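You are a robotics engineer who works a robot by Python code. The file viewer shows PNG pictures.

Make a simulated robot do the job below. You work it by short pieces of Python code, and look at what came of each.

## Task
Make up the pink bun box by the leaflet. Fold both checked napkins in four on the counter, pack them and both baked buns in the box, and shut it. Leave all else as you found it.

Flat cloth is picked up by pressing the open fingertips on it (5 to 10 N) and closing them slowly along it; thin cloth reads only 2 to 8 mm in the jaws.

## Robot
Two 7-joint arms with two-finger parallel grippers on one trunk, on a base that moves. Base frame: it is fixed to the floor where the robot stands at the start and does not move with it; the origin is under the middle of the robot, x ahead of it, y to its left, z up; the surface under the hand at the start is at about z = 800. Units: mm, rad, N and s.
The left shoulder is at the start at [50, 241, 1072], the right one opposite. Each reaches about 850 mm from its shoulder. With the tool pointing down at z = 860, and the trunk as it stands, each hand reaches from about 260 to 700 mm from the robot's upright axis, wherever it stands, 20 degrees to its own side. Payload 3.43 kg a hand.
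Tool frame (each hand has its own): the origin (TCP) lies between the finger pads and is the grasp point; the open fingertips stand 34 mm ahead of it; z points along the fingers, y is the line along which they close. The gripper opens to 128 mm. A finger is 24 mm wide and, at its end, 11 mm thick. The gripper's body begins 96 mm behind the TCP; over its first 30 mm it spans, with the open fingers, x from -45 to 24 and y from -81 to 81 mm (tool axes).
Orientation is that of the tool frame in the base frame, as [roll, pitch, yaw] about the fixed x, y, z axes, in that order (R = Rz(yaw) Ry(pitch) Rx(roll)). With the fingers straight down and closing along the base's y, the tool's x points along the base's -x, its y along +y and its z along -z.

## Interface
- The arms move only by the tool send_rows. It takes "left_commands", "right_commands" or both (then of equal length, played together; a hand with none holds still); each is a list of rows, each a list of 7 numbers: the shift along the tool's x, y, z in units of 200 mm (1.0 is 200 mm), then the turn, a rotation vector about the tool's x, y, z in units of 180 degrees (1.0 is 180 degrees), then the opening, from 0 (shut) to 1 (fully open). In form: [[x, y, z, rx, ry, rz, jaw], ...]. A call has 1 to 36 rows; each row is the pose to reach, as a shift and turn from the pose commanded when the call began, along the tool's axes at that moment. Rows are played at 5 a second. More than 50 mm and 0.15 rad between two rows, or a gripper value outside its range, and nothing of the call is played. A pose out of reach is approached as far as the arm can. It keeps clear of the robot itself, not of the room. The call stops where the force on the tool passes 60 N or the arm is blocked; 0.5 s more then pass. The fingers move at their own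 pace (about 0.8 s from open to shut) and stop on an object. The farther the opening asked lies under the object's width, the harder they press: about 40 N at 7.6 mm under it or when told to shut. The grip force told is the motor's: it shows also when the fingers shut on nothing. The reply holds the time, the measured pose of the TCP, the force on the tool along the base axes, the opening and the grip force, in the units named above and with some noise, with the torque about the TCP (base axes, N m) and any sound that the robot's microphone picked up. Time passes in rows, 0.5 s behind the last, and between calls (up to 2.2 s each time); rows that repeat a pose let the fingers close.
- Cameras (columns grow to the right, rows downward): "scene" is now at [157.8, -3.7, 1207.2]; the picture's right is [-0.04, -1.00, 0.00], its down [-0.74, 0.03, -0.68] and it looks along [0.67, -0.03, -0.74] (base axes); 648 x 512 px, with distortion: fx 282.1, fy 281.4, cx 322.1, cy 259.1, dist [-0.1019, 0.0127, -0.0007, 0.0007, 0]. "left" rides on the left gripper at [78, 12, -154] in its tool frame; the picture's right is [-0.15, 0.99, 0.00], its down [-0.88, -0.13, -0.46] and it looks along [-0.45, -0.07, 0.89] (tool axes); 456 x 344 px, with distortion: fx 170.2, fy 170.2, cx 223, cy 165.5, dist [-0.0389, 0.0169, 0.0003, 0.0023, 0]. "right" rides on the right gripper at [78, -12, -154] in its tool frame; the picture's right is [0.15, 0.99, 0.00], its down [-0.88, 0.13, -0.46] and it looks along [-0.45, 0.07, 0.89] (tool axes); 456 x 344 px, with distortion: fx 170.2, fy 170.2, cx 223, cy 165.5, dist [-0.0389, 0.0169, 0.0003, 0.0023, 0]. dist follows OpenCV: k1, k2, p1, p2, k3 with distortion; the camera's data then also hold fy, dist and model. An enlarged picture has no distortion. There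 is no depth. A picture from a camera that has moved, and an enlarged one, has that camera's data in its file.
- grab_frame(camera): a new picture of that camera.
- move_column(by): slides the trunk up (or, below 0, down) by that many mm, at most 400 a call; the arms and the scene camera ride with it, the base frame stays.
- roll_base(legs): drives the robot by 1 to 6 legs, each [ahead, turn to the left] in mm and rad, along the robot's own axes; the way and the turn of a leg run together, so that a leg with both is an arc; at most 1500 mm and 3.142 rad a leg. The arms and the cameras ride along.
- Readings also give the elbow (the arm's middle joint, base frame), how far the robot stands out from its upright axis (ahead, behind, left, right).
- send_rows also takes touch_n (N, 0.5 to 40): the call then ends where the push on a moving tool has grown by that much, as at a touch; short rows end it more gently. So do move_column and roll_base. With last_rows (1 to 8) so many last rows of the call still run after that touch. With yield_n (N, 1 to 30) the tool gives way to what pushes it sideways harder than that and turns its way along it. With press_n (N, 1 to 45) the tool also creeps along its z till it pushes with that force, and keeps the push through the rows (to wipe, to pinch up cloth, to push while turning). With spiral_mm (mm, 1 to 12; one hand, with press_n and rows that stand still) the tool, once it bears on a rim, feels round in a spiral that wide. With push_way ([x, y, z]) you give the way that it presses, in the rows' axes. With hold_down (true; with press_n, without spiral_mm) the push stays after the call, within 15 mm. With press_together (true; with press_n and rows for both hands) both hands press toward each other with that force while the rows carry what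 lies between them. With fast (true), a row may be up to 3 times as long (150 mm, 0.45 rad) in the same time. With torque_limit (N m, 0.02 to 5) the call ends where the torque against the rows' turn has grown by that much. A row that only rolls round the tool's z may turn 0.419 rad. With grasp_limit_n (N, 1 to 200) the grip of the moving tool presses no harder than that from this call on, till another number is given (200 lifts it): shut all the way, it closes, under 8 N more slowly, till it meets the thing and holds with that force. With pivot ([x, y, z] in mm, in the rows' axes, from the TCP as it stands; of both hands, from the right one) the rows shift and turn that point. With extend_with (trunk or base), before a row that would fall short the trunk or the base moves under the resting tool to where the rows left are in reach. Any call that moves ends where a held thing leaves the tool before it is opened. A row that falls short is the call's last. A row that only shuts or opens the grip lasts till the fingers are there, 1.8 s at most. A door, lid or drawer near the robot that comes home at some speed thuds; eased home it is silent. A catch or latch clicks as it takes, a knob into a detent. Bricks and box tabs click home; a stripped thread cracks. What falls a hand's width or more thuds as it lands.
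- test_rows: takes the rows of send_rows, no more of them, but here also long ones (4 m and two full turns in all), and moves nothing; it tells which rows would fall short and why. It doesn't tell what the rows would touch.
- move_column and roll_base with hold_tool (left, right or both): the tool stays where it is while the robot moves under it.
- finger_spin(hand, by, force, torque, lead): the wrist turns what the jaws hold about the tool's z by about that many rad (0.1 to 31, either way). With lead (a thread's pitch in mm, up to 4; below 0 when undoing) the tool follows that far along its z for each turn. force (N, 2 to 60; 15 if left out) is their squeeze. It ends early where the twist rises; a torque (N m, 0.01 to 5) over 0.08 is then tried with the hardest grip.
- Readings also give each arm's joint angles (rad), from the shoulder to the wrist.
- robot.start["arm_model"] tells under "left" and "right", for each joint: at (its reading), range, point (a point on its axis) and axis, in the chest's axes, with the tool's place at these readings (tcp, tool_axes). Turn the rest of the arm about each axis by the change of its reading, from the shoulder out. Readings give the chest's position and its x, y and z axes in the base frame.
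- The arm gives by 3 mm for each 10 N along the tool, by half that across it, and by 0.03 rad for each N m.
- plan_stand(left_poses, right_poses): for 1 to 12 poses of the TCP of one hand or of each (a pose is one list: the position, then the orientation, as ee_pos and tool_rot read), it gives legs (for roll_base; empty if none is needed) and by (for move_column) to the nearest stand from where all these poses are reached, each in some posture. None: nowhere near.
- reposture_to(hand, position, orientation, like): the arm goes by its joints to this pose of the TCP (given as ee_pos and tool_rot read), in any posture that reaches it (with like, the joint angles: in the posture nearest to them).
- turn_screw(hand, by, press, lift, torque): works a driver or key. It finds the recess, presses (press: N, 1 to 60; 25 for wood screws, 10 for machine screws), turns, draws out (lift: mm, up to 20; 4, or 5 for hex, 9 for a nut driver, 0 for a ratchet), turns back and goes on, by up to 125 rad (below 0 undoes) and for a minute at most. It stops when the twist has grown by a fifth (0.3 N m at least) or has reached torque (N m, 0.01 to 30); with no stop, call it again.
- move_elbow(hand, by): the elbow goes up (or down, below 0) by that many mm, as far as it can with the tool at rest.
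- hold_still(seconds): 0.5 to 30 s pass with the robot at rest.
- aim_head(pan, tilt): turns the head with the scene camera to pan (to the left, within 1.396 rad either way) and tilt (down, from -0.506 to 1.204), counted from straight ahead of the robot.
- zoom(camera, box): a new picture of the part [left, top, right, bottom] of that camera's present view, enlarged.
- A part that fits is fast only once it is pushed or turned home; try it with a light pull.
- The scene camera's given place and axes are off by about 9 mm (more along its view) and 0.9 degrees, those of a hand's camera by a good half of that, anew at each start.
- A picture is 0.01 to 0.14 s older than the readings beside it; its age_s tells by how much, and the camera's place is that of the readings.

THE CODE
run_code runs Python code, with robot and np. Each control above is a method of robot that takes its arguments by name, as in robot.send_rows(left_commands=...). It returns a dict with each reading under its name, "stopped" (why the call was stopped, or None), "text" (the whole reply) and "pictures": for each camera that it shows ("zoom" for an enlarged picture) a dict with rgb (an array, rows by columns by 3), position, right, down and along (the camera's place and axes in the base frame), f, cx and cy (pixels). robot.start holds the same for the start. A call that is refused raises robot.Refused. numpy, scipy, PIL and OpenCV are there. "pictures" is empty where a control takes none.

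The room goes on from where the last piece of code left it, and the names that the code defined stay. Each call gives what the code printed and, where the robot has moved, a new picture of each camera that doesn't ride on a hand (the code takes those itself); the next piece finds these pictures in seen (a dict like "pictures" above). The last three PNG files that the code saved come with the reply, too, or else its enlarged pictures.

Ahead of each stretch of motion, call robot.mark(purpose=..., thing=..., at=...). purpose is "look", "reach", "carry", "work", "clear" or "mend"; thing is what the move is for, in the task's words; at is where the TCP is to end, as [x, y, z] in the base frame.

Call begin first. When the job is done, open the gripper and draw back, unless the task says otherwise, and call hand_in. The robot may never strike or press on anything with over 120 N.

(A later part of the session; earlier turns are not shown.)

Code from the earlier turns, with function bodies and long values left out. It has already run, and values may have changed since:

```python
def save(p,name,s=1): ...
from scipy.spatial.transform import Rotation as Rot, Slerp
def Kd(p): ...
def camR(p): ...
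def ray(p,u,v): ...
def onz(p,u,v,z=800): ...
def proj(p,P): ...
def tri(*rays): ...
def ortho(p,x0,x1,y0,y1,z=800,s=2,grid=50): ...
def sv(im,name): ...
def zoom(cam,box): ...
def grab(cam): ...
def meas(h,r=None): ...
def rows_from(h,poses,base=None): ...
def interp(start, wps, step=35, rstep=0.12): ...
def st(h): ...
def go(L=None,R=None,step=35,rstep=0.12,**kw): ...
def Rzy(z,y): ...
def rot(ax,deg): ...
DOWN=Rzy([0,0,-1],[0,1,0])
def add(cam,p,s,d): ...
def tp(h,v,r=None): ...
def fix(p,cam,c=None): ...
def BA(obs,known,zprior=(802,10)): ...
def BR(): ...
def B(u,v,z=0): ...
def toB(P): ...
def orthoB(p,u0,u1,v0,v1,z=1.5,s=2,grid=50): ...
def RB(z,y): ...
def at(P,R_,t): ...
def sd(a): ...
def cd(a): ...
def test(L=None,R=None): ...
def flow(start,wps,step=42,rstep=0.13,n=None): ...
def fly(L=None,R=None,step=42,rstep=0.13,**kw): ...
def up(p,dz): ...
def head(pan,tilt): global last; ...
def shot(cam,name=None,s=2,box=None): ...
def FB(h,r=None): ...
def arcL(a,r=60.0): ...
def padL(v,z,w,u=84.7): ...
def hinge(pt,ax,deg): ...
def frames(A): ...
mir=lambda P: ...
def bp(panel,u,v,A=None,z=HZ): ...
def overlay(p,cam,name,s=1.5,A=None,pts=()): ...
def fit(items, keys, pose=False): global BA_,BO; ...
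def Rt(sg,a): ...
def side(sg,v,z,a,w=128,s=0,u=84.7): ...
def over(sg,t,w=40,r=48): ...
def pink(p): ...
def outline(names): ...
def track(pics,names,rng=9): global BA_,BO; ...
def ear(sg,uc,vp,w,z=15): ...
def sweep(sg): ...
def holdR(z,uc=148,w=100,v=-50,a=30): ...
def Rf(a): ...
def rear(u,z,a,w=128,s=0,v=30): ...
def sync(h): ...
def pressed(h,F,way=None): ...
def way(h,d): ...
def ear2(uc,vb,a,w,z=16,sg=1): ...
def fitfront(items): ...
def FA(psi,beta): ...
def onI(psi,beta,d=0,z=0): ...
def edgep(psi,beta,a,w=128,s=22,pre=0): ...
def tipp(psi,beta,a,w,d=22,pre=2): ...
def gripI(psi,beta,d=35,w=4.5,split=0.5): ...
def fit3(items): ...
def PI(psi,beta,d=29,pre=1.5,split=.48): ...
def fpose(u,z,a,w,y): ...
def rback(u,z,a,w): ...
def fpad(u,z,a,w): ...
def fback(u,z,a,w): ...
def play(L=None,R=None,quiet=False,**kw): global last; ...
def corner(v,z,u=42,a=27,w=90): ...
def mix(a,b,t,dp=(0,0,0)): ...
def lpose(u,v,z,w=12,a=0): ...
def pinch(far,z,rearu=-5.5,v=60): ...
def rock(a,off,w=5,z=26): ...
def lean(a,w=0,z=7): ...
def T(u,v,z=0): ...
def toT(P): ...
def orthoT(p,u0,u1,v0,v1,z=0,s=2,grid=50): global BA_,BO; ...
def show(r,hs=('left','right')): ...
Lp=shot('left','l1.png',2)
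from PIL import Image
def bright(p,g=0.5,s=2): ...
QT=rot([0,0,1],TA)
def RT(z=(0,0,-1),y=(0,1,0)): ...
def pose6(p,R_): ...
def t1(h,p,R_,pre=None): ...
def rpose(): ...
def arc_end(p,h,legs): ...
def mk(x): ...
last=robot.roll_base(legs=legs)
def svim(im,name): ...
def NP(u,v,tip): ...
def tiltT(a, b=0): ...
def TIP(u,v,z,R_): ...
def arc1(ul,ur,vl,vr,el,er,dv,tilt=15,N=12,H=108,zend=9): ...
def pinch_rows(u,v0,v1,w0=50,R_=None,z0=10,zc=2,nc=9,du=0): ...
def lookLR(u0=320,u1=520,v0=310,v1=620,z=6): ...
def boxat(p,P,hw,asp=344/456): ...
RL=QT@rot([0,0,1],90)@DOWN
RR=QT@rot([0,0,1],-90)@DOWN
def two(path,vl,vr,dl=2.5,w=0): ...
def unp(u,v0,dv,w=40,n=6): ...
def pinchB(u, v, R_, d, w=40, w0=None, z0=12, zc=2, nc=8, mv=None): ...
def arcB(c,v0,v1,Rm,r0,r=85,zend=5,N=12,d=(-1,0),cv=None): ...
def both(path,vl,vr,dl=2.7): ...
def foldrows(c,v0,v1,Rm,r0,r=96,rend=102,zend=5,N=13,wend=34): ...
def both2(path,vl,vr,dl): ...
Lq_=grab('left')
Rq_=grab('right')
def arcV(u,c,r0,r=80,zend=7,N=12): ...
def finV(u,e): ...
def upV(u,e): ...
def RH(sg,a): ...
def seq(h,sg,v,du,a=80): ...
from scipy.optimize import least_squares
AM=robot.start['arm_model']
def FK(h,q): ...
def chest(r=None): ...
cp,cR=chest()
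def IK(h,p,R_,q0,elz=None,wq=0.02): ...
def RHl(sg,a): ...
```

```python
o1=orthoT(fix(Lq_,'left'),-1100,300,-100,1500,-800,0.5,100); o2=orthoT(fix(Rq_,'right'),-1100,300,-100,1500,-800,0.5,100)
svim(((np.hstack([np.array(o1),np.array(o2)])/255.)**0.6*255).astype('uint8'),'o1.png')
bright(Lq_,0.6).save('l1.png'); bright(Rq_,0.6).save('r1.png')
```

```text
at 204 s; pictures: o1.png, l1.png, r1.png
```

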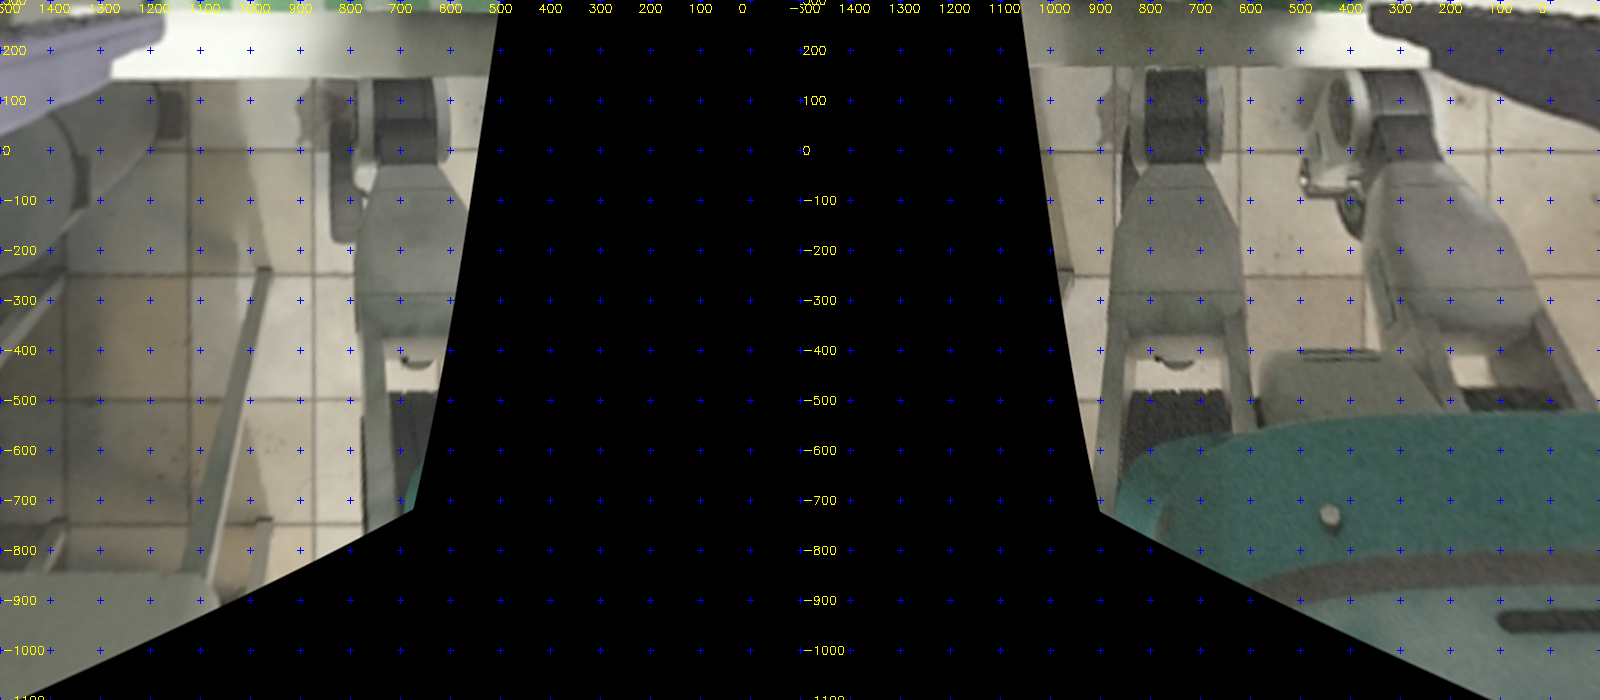

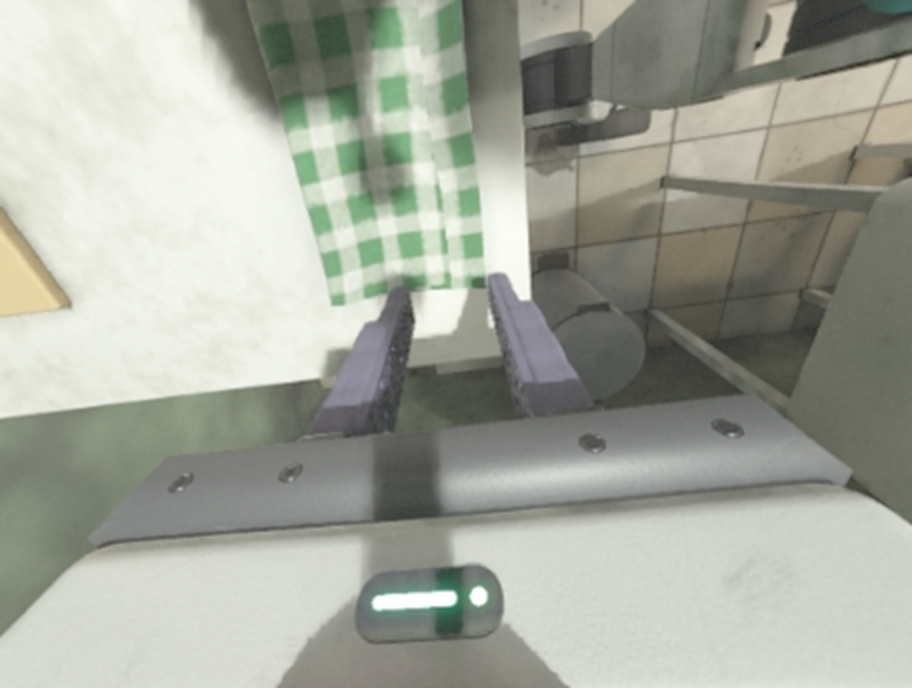

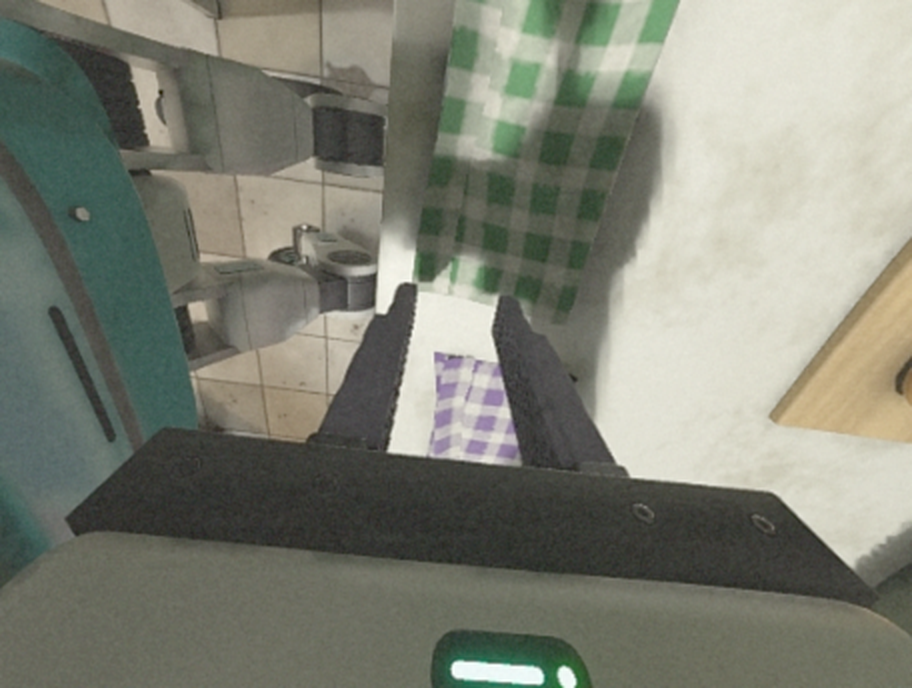

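```python
o1=orthoT(fix(Lp,'left'),-1100,300,-300,1500,-800,0.6,100)
svim(((np.array(o1)/255.)**0.7*255).astype('uint8'),'o1.png')
for nm in ('La','Lc','Lb'):
    print(nm,np.round(globals()[nm]['position']),np.round(globals()[nm]['along'],2))
Image.fromarray(Lp['rgb'][140:260,300:456]).resize((156*6,120*6),Image.LANCZOS).save('l1.png')
```

```text
La [ 493.  -11. 1082.] [ 0.1  0.4 -0.9]
Lc [ 493.  -11. 1082.] [ 0.1  0.4 -0.9]
Lb [ 493.  -11. 1082.] [ 0.1  0.4 -0.9]
at 204 s; pictures: o1.png, l1.png
```

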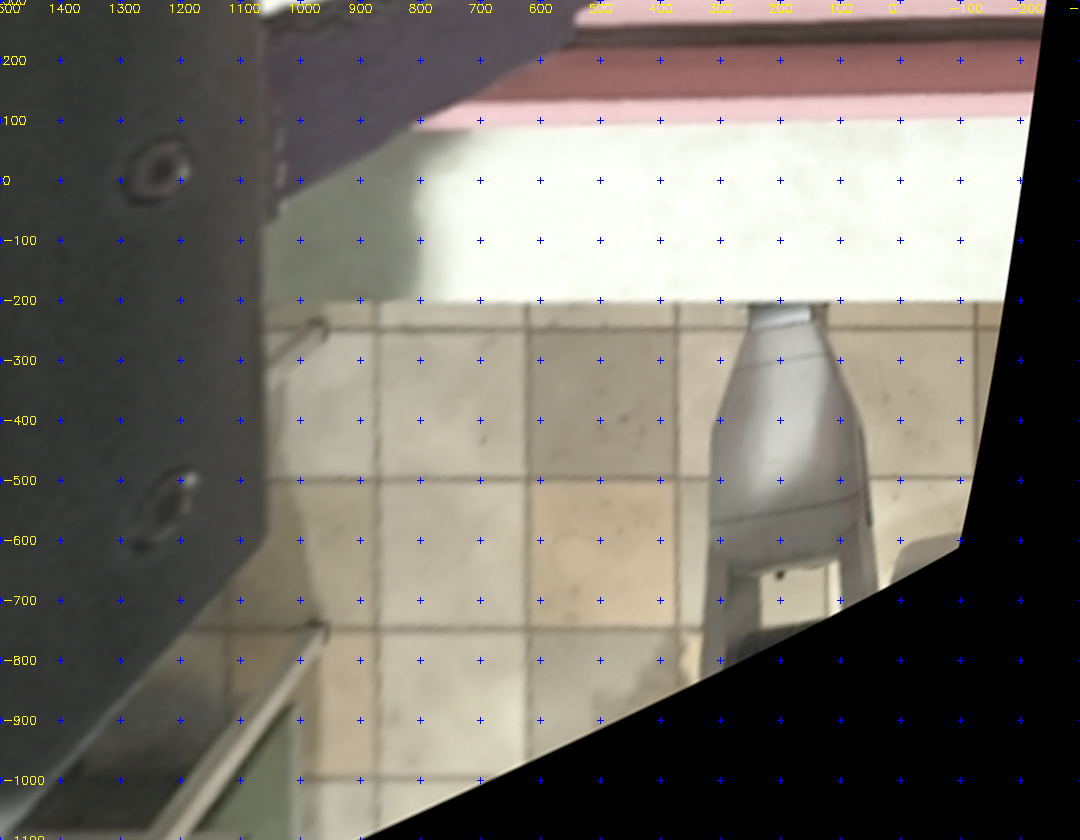

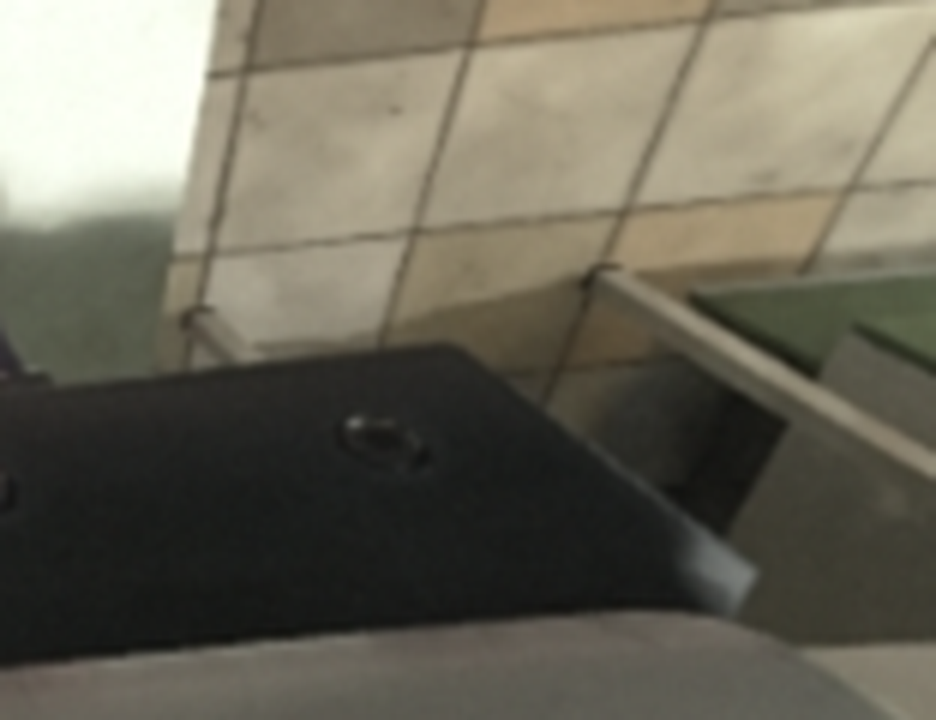

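```python
for dz in (-150,-230):
 for xt in (520,600):
  h,sg,y='left',1,150
  print(dz,'tip x',xt)
  q=np.array([1.7,0.7,-1.7,2.0,-1.8,1.2,-0.3])
  for (dx,z,a_,elz) in [(0,60,0,0),(-20,30,40,0),(-25,0,65,0),(-25,0,72,0),(0,0,75,0),(0,0,80,0),(-20,280,65,100),(125,110,50,50),(0,18,65,0)]:
        R_=RHl(sg,a_); p=np.array([xt+dx,y,800-1072-dz+z])-34*R_[:,2]
        q,e,ea,pts=IK(h,p,R_,q,elz)
        print('  ',(dx,z,a_),np.round(q,2).tolist(),round(e,1),round(ea,2),np.round(pts[3]))
```

```text
-150 tip x 520
   (0, 60, 0) [1.82, 0.41, -1.29, 1.23, -1.47, 2.01, -0.69] 0.2 0.0 [332. 346.  79.]
   (-20, 30, 40) [1.53, 0.7, -1.1, 2.2, -2.05, 1.84, -0.27] 0.0 0.0 [299. 427.   0.]
   (-25, 0, 65) [1.57, 0.78, -1.61, 2.51, -2.72, 1.71, 0.09] 5.5 0.01 [284. 446.  -0.]
   (-25, 0, 72) [1.81, 0.69, -1.98, 2.51, -2.86, 1.7, 0.36] 12.3 0.02 [296. 424.  51.]
   (0, 0, 75) [2.1, 0.54, -2.33, 2.49, -2.86, 1.59, 0.66] 0.9 0.0 [292. 389. 127.]
   (0, 0, 80) [2.24, 0.26, -2.57, 2.48, -2.86, 1.63, 1.02] 1.6 0.01 [297. 309. 175.]
   (-20, 280, 65) [1.9, 0.56, -0.87, 2.04, -2.12, 2.0, -0.45] 0.0 0.0 [302. 392. 100.]
   (125, 110, 50) [1.74, 0.6, -1.27, 1.71, -2.15, 1.53, -0.53] 0.0 0.0 [313. 399.  50.]
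   (0, 18, 65) [1.57, 0.8, -1.52, 2.45, -2.67, 1.66, 0.01] 0.0 0.0 [280. 450.  -0.]
-150 tip x 600
   (0, 60, 0) [1.82, 0.12, -1.19, 0.6, -1.77, 2.01, -1.09] 0.2 0.0 [348. 260.  84.]
   (-20, 30, 40) [1.54, 0.64, -1.15, 1.91, -2.13, 1.69, -0.46] 0.0 0.0 [310. 411.  -0.]
   (-25, 0, 65) [1.57, 0.79, -1.6, 2.27, -2.72, 1.48, -0.02] 0.0 0.0 [283. 447.  -0.]
   (-25, 0, 72) [1.85, 0.72, -2.01, 2.3, -2.86, 1.44, 0.3] 0.4 0.0 [287. 433.  59.]
   (0, 0, 75) [2.11, 0.53, -2.36, 2.22, -2.86, 1.33, 0.62] 1.0 0.01 [293. 385. 130.]
   (0, 0, 80) [2.23, 0.29, -2.57, 2.21, -2.86, 1.38, 0.92] 5.1 0.03 [298. 318. 170.]
   (-20, 280, 65) [1.91, 0.57, -1.04, 1.83, -2.19, 1.75, -0.55] 0.0 0.0 [301. 394. 100.]
   (125, 110, 50) [1.73, 0.45, -1.28, 1.34, -2.18, 1.37, -0.72] 0.0 0.0 [333. 359.  50.]
   (0, 18, 65) [1.57, 0.77, -1.53, 2.18, -2.68, 1.44, -0.1] 0.0 0.0 [287. 443.  -0.]
-230 tip x 520
   (0, 60, 0) [2.11, 0.31, -1.54, 0.97, -1.23, 2.01, -0.83] 0.4 0.0 [308. 318. 155.]
   (-20, 30, 40) [1.63, 0.59, -0.93, 2.05, -1.95, 2.01, -0.36] 0.1 0.0 [315. 400.  28.]
   (-25, 0, 65) [1.54, 0.75, -1.2, 2.5, -2.48, 1.84, -0.13] 0.0 0.0 [289. 439.  -0.]
   (-25, 0, 72) [1.55, 0.74, -1.33, 2.51, -2.66, 1.83, -0.07] 10.7 0.02 [292. 436.  -0.]
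   (0, 0, 75) [1.56, 0.79, -1.43, 2.5, -2.79, 1.73, -0.05] 0.0 0.0 [281. 449.  -0.]
   (0, 0, 80) [1.83, 0.77, -1.8, 2.51, -2.86, 1.68, 0.2] 2.7 0.0 [279. 444.  57.]
   (-20, 280, 65) [2.08, 0.47, -0.86, 1.77, -2.09, 2.01, -0.59] 0.1 0.0 [291. 369. 149.]
   (125, 110, 50) [1.7, 0.43, -0.94, 1.54, -2.25, 1.76, -0.75] 0.0 0.0 [334. 357.  50.]
   (0, 18, 65) [1.54, 0.74, -1.15, 2.4, -2.46, 1.8, -0.21] 0.0 0.0 [292. 436.  -0.]
-230 tip x 600
   (0, 60, 0) [2.1, -0.12, -2.56, 0.11, -0.49, 1.98, -1.38] 10.8 0.03 [323. 194. 141.]
   (-20, 30, 40) [2.09, -0.21, -2.57, 0.03, -0.61, 1.68, -1.34] 120.7 0.31 [319. 165. 135.]
   (-25, 0, 65) [2.0, -0.35, -2.57, 0.03, -0.87, 1.41, -1.1] 200.1 0.52 [319. 125. 104.]
   (-25, 0, 72) [1.94, -0.4, -1.7, 0.03, -1.9, 1.34, -0.94] 218.3 0.56 [310. 102.  98.]
   (0, 0, 75) [1.88, -0.4, -1.65, 0.03, -2.05, 1.23, -0.87] 214.2 0.53 [315. 102.  83.]
   (0, 0, 80) [1.92, 0.74, -1.93, 2.25, -2.86, 1.41, 0.22] 0.5 0.0 [279. 437.  77.]
   (-20, 280, 65) [1.86, 0.28, -0.63, 1.56, -2.49, 1.98, -0.9] 0.0 0.0 [335. 314. 100.]
   (125, 110, 50) [1.69, 0.27, -0.88, 1.14, -2.4, 1.6, -0.97] 0.0 0.0 [349. 309.  50.]
   (0, 18, 65) [1.54, 0.72, -1.22, 2.13, -2.52, 1.57, -0.32] 0.0 0.0 [296. 431.  -0.]
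at 204 s; pictures: none, as the robot has not moved
```

```python
def seq(h,sg,v,du,a=55):
    return [(NP(340+du*0.6,v,60),RH(sg,0),50),(TIP(290+du,v,45,RH(sg,35)),RH(sg,35),50),(TIP(285+du,v,-5,RH(sg,a)),RH(sg,a),50),(TIP(315+du,v,-5,RH(sg,a)),RH(sg,a),50),(TIP(302+du,v,0,RH(sg,a)),RH(sg,a),50),(TIP(280+du,v,280,RH(sg,a)),RH(sg,a),0),(TIP(430+du,v,110,RH(sg,50)),RH(sg,50),0),(TIP(302+du,v,18,RH(sg,a)),RH(sg,a),0),(TIP(275+du,v,18,RH(sg,a)),RH(sg,a),0)]
for du in (190,230,270):
  for a_ in (52,56,60):
    r=robot.test_rows(left_commands=rows_from('left',seq('left',1,765,du,a_)),right_commands=rows_from('right',seq('right',-1,462,du,a_))); print(du,a_,[l[:135] for l in r['text'].split('\n')])
```

```text
190 52 ['left hand would fall short: row 3, 6, 7, 9 (row 3: joint 4 at its end (1 is at the shoulder); short by 18.0 mm and 0.087 rad; the last ', 'right hand would fall short: row 3, 6, 7, 8, 9 (row 3: joint 4 at its end (1 is at the shoulder); short by 33.0 mm and 0.175 rad; the l']
190 56 ['left hand would fall short: row 3, 6, 7, 9 (row 3: joint 4 at its end (1 is at the shoulder); short by 30.0 mm and 0.209 rad; the last ', 'right hand would fall short: row 3, 6, 7, 8, 9 (row 3: joint 4 at its end (1 is at the shoulder); short by 40.0 mm and 0.262 rad; the l']
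190 60 ['left hand would fall short: row 3, 6, 7, 9 (row 3: joint 4 at its end (1 is at the shoulder); short by 37.0 mm and 0.279 rad; the last ', 'right hand would fall short: row 3, 4, 6, 7, 8, 9 (row 3: joint 4 at its end (1 is at the shoulder); short by 45.0 mm and 0.349 rad; th']
230 52 ['every row is in reach']
230 56 ['right hand would fall short: row 6 (row 6: joint 4 at its end (1 is at the shoulder); short by 176.0 mm and 0.0 rad; another posture of']
230 60 ['left hand would fall short: row 6 (row 6: joint 4 at its end (1 is at the shoulder); short by 185.0 mm and 0.0 rad; another posture of ', 'right hand would fall short: row 6 (row 6: joint 4 at its end (1 is at the shoulder); short by 208.0 mm and 0.0 rad; another posture of']
270 52 ['every row is in reach']
270 56 ['every row is in reach']
270 60 ['every row is in reach']
at 204 s; pictures: scene
```

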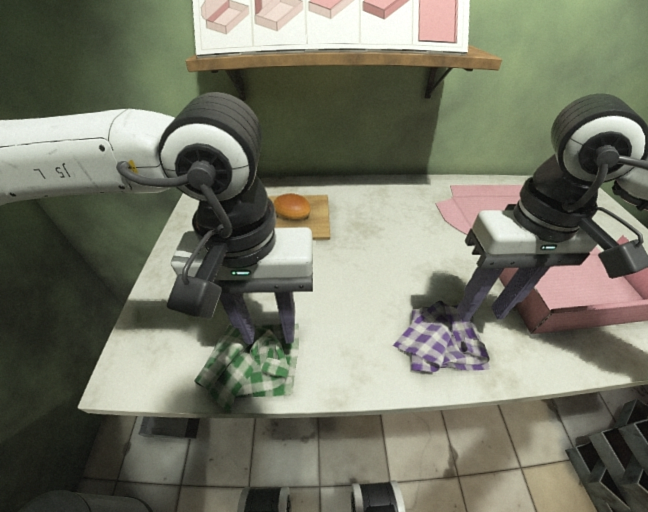

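```python
Lw=[(NP(388,645,40),RH(0.6,0),42),(NP(384,636,14),RL,40)]
Rw=[(NP(411,336,40),RH(-0.6,0),42),(NP(407,327,14),RR,40)]
a=flow(st('left'),Lw,30,0.14); b=flow(st('right'),Rw,30,0.14,n=len(a))
for dv,z in [(3,9.5),(14,9),(28,9),(42,9),(52,9)]:
    a.append((NP(384,636+dv,z),RL,40)); b.append((NP(407,327+dv+3*dv/52,z),RR,40))
r=test(a,b)
if 'every row' in r['text']:
    robot.mark(purpose='mend',thing='checked napkins: brush the crooked flaps back',at=a[-1][0].tolist())
    play(a,b)
    za=zoom('scene',[185,310,315,413]); zb=zoom('scene',[380,285,510,388])
    bright(za,0.7).save('z.png'); bright(zb,0.7).save('z2.png')
    Lq_=grab('left'); Rq_=grab('right')
    o1=orthoT(fix(Lq_,'left'),300,490,610,810,4,3,20); o2=orthoT(fix(Rq_,'right'),320,510,310,510,4,3,20)
    svim(((np.hstack([np.array(o1),np.array(o2)])/255.)**0.6*255).astype('uint8'),'o1.png')
```

```text
every row is in reach
t 207.7 stopped: None
  left [495.3 612.5 844.4] [ 179.5   -0.2 -100. ] F [0.4, -1.3, -0.3] T [0.1, 0.11, -0.02] w 40.3 g 0.1 q [1.83, 0.47, -1.81, 2.09, -1.42, 1.35, -0.01] el [527.0, 906.0, 1141.0]
  right [465.2 305.7 844.9] [-179.7    0.4   79.8] F [-0.4, 0.2, 0.0] T [0.05, -0.16, -0.08] w 40.7 g 0.1 q [1.61, 1.06, -1.59, 2.2, -1.54, 1.58, -0.41] el [284.0, 68.0, 1080.0]
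  > left joints allow a turn about the tool's z of: [2.967, -3.665]
  > right joints allow a turn about the tool's z of: [3.316, -2.618]
at 208 s; pictures: scene, z.png, z2.png, o1.png
```

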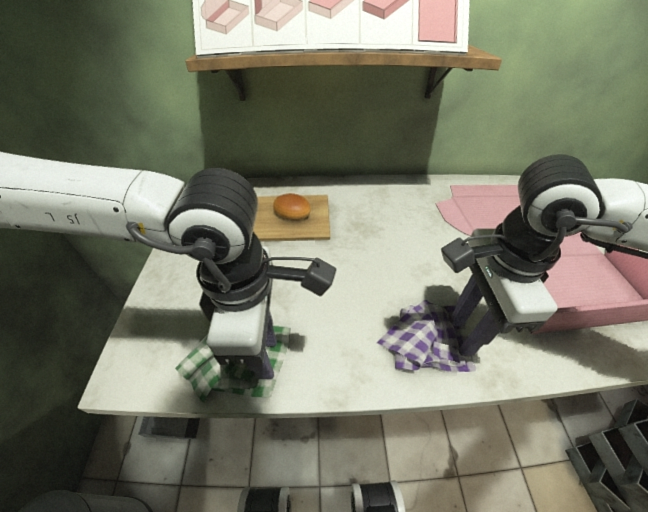

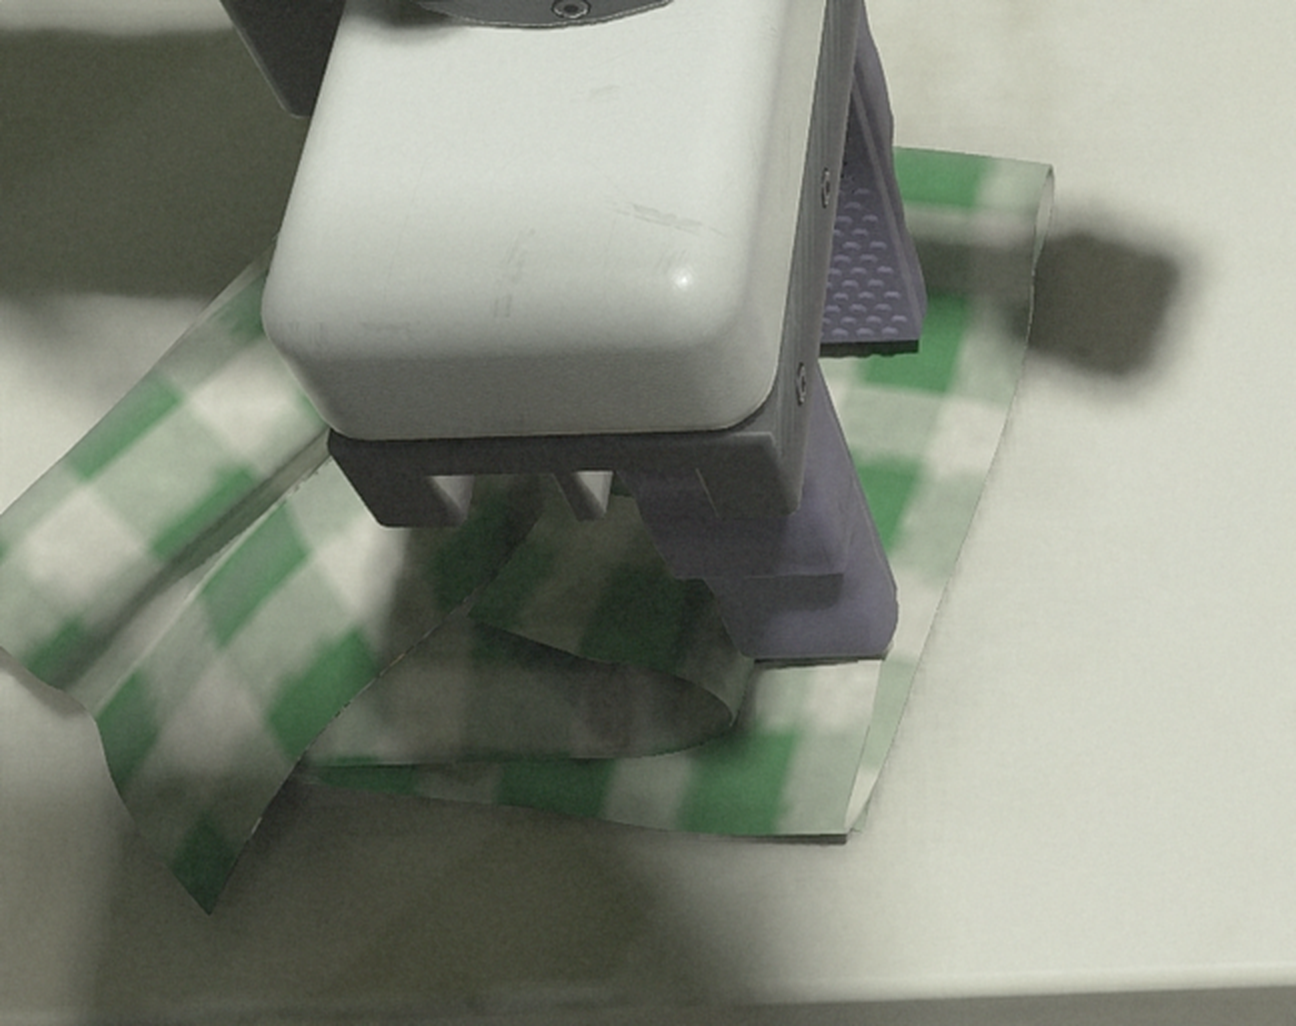

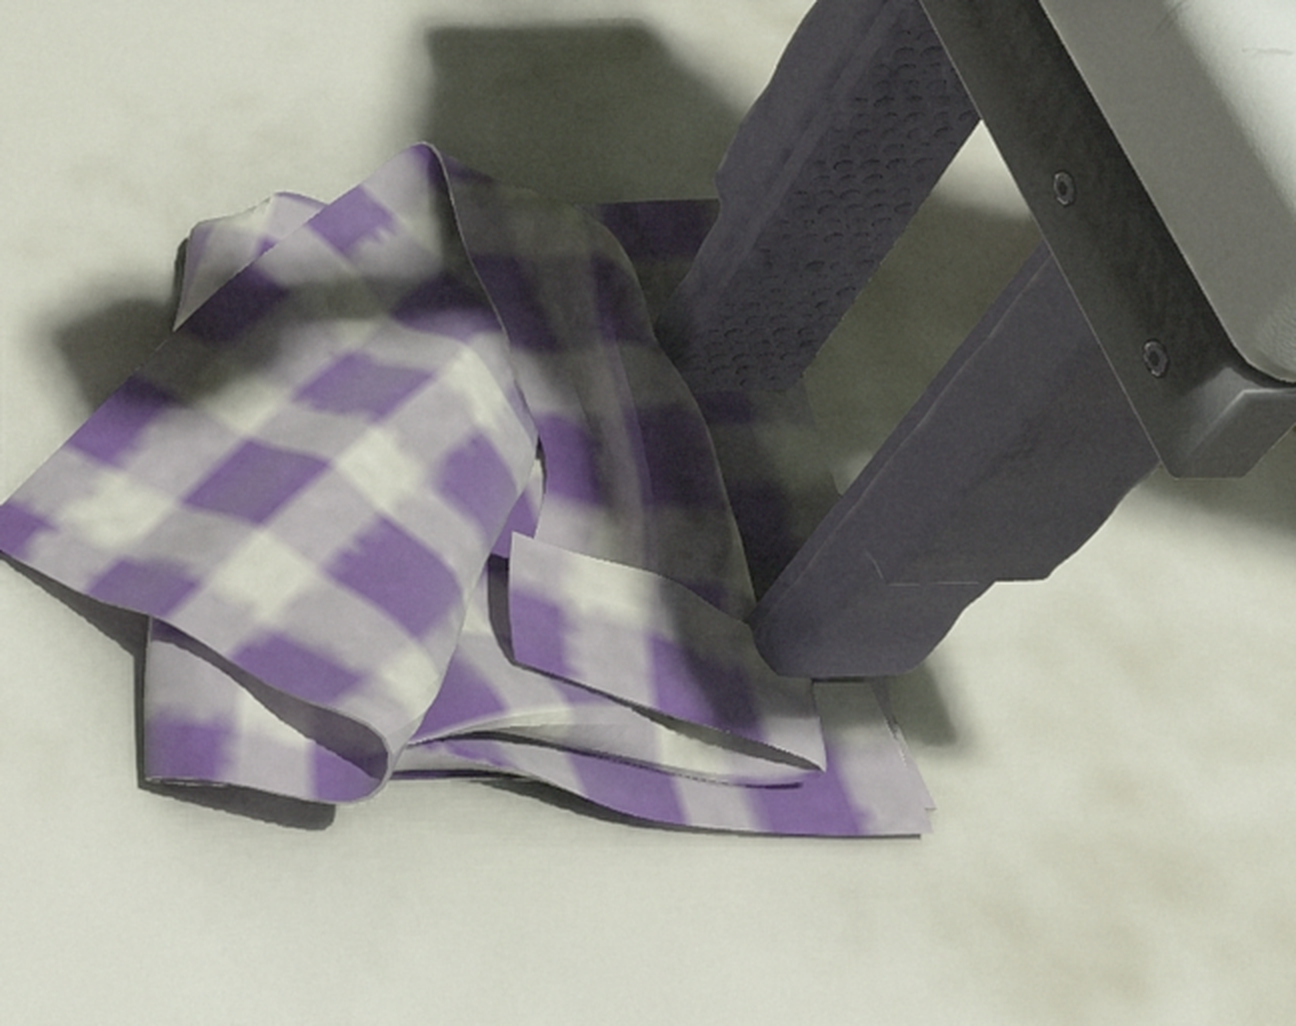

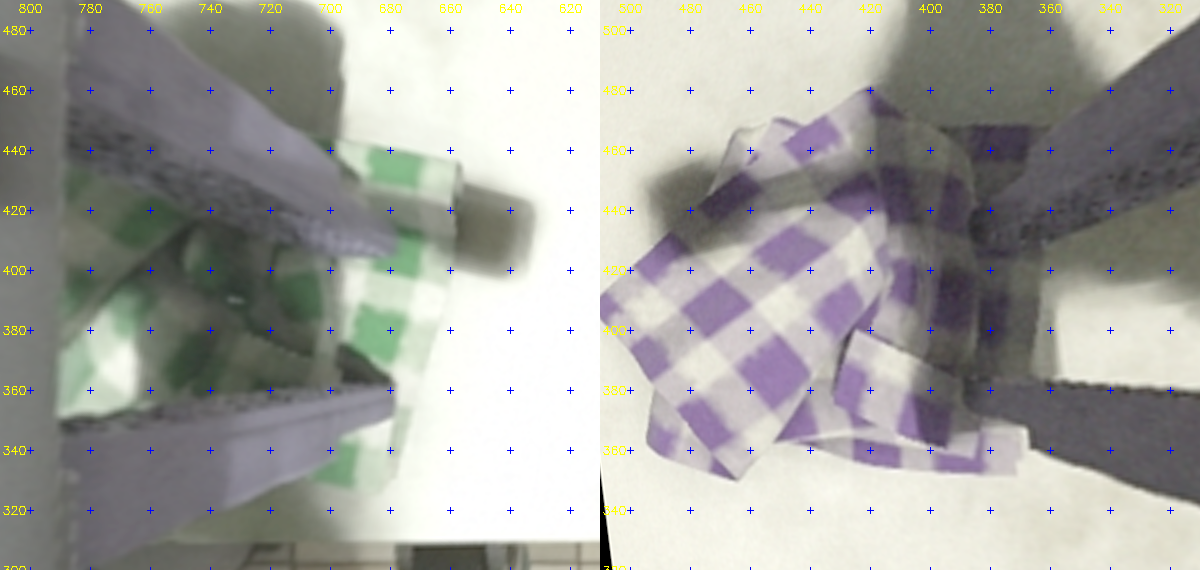

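```python
a=[(NP(386,688+dv,z),RL,40) for dv,z in [(8,11),(17,11.5),(22,10),(23,6),(23,4),(23,4),(23,4),(23,4)]]
b=[(NP(408,382+dv,z),RR,40) for dv,z in [(8,11),(17,11.5),(22,10),(23,6),(23,4),(23,4),(23,4),(23,4)]]
robot.mark(purpose='mend',thing='checked napkins: press on them to turn them',at=a[-1][0].tolist())
play(a,b,press_n=6)
zb=zoom('scene',[365,285,495,388]); bright(zb,0.7).save('z2.png')
Lq_=grab('left'); Rq_=grab('right')
o1=orthoT(fix(Lq_,'left'),300,490,630,830,4,3,20); o2=orthoT(fix(zb,'scene'),320,510,330,530,4,3,20)
svim(((np.hstack([np.array(o1),np.array(o2)])/255.)**0.6*255).astype('uint8'),'o1.png')
for h in('left','right'): print(toT(meas(h)[0]))
```

```text
t 209.5 stopped: None
  left [501.2 634.  837.1] [179.3  -0.3 -99.9] F [0.5, -1.5, 5.7] T [-0.02, 0.09, 0.07] w 40.3 g 0.0 q [1.81, 0.55, -1.83, 2.12, -1.44, 1.35, -0.05] el [521.0, 929.0, 1135.0]
  right [470.2 328.4 837.9] [-179.5    0.3   79.8] F [-0.1, -2.6, 6.4] T [0.31, 0.18, 0.02] w 40.7 g 0.0 q [1.59, 0.98, -1.59, 2.19, -1.56, 1.57, -0.34] el [306.0, 79.0, 1077.0]
  > left joints allow a turn about the tool's z of: [2.967, -3.491]
  > right joints allow a turn about the tool's z of: [3.316, -2.618]
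  >> left_mean force: [0.56, -1.63, 7.29]
  >> right_mean force: [-0.12, -2.86, 7.6]
[385.5 710.3  37.1]
[407.2 403.9  37.9]
at 210 s; pictures: scene, z2.png, o1.png
```

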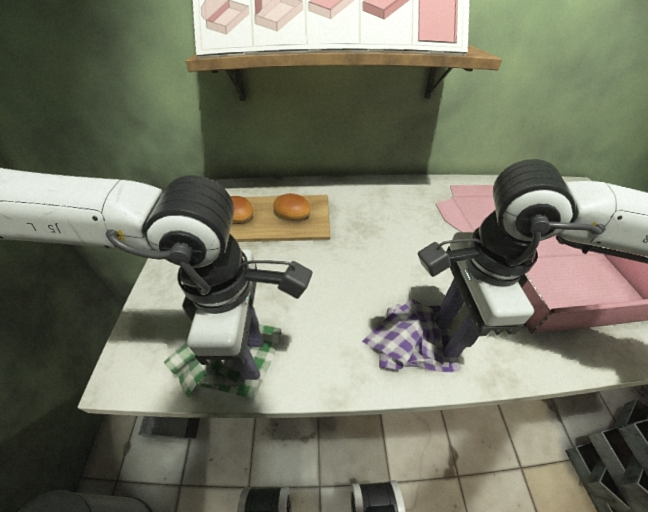

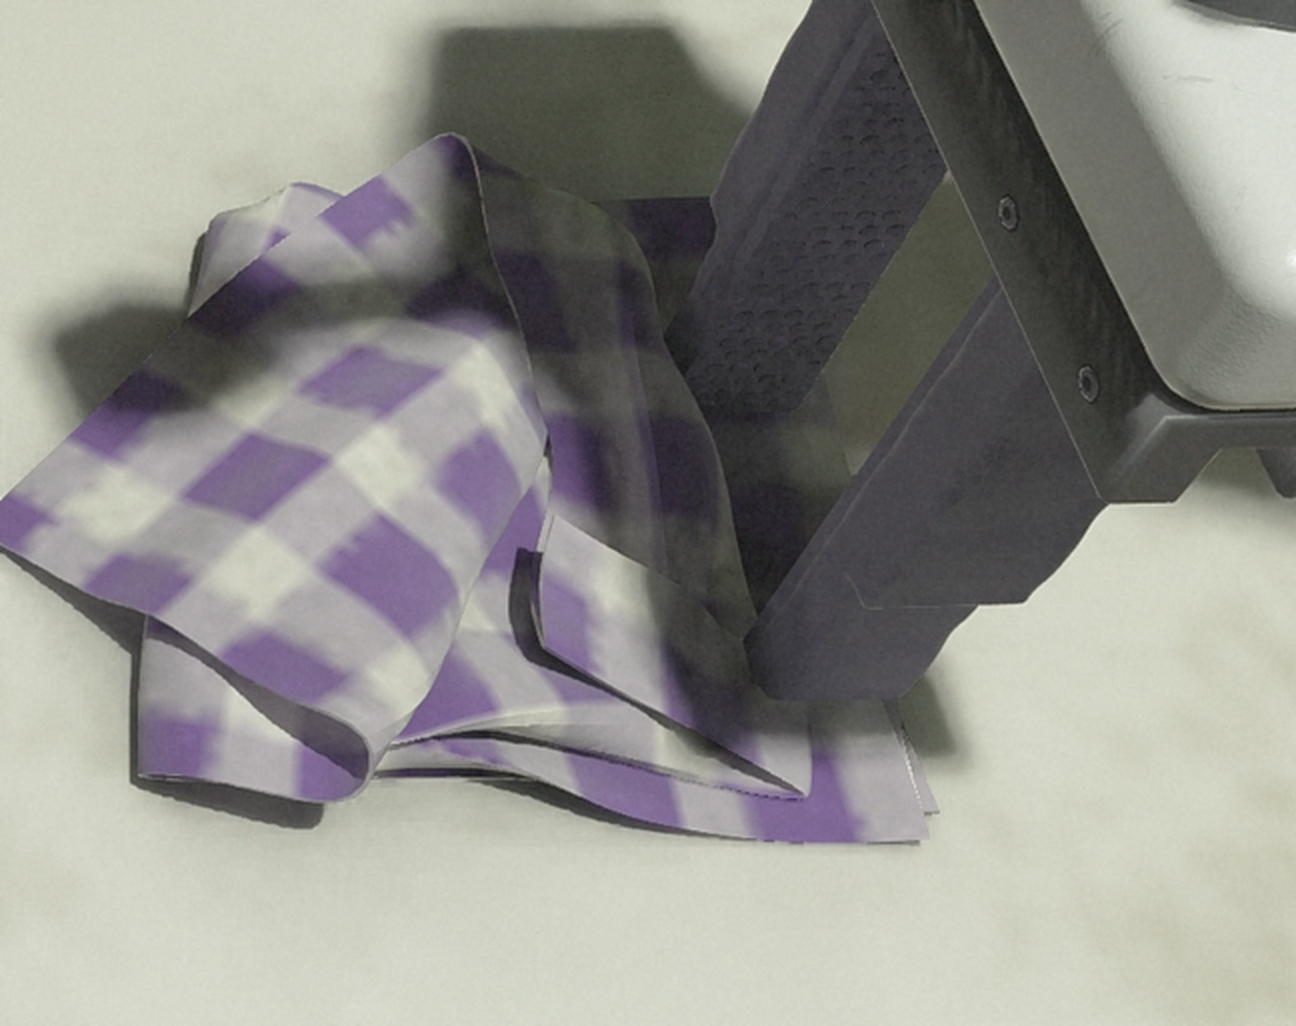

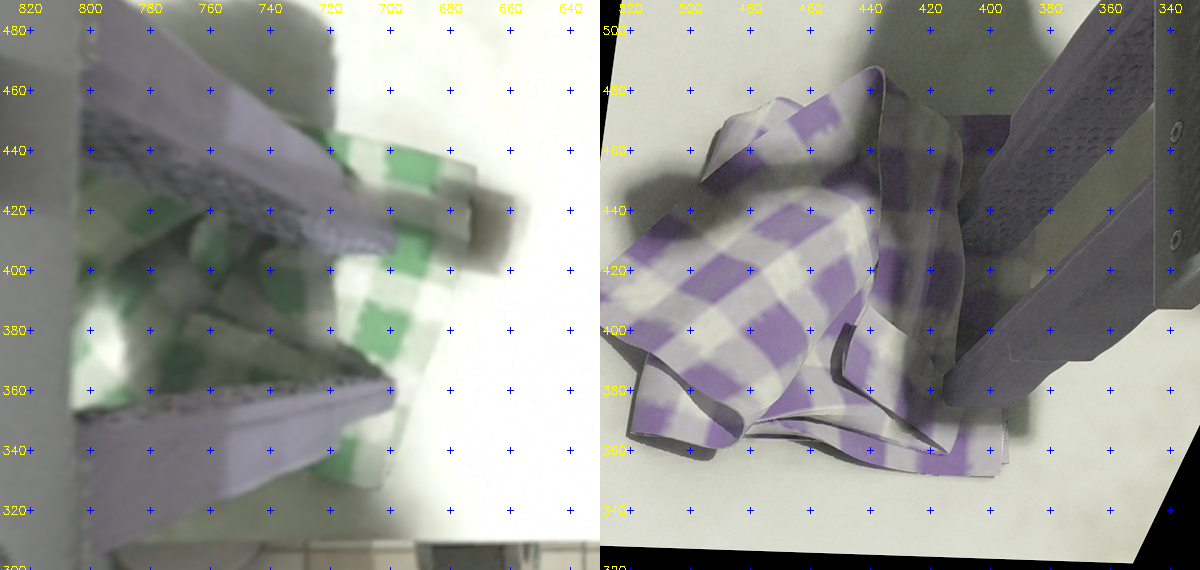

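```python
def turnrows(u0,v0,u1,v1,z,sg0,deg,N=14):
    rows=[]
    for i in range(1,N+1):
        s=i/N; s=0.7*s+0.3*(0.5-0.5*np.cos(np.pi*s))
        rows.append((NP(u0+(u1-u0)*s**1.4,v0+(v1-v0)*s,z),QT@rot([0,0,1],90*sg0-deg*s)@DOWN,40))
    return rows
pressed('left',6); pressed('right',6)
a=turnrows(385.5,710,316,748,0.1,1,73); b=turnrows(407,404,316,442,0.9,-1,83)
r=test(a,b)
if 'every row' in r['text']:
    robot.mark(purpose='mend',thing='checked napkins: slide their clean ends to the front edge',at=a[-1][0].tolist())
    play(a,b,press_n=6)
    za=zoom('scene',[160,315,310,433]); zb=zoom('scene',[365,300,515,418]); bright(za,0.7).save('z.png'); bright(zb,0.7).save('z2.png')
    Lq_=grab('left'); Rq_=grab('right')
    o1=orthoT(fix(Lq_,'left'),260,450,650,850,4,3,20); o2=orthoT(fix(zb,'scene'),260,450,340,540,4,3,20)
    svim(((np.hstack([np.array(o1),np.array(o2)])/255.)**0.6*255).astype('uint8'),'o1.png')
    for h in('left','right'): print(toT(meas(h)[0]))
```

```text
every row is in reach
t 212.8 stopped: None
  left [439.6 683.3 836.7] [ 179.6    0.7 -172.9] F [3.3, 1.5, 8.4] T [-0.1, 0.2, -0.07] w 40.0 g 0.1 q [1.79, 0.69, -1.79, 2.43, -1.52, 1.4, -1.14] el [506.0, 970.0, 1125.0]
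  right [388.  381.5 837.6] [-179.8   -0.8   -2.8] F [3.1, -2.0, 6.8] T [0.59, 0.14, -0.16] w 40.7 g 0.0 q [1.54, 0.93, -1.54, 2.5, -1.59, 1.58, 1.47] el [320.0, 88.0, 1068.0]
  > left joints allow a turn about the tool's z of: [1.745, -4.189]
  > right joints allow a turn about the tool's z of: [1.396, -4.363]
[316.4 748.4  36.7]
[317.1 442.2  37.6]
at 213 s; pictures: scene, z.png, z2.png, o1.png
```

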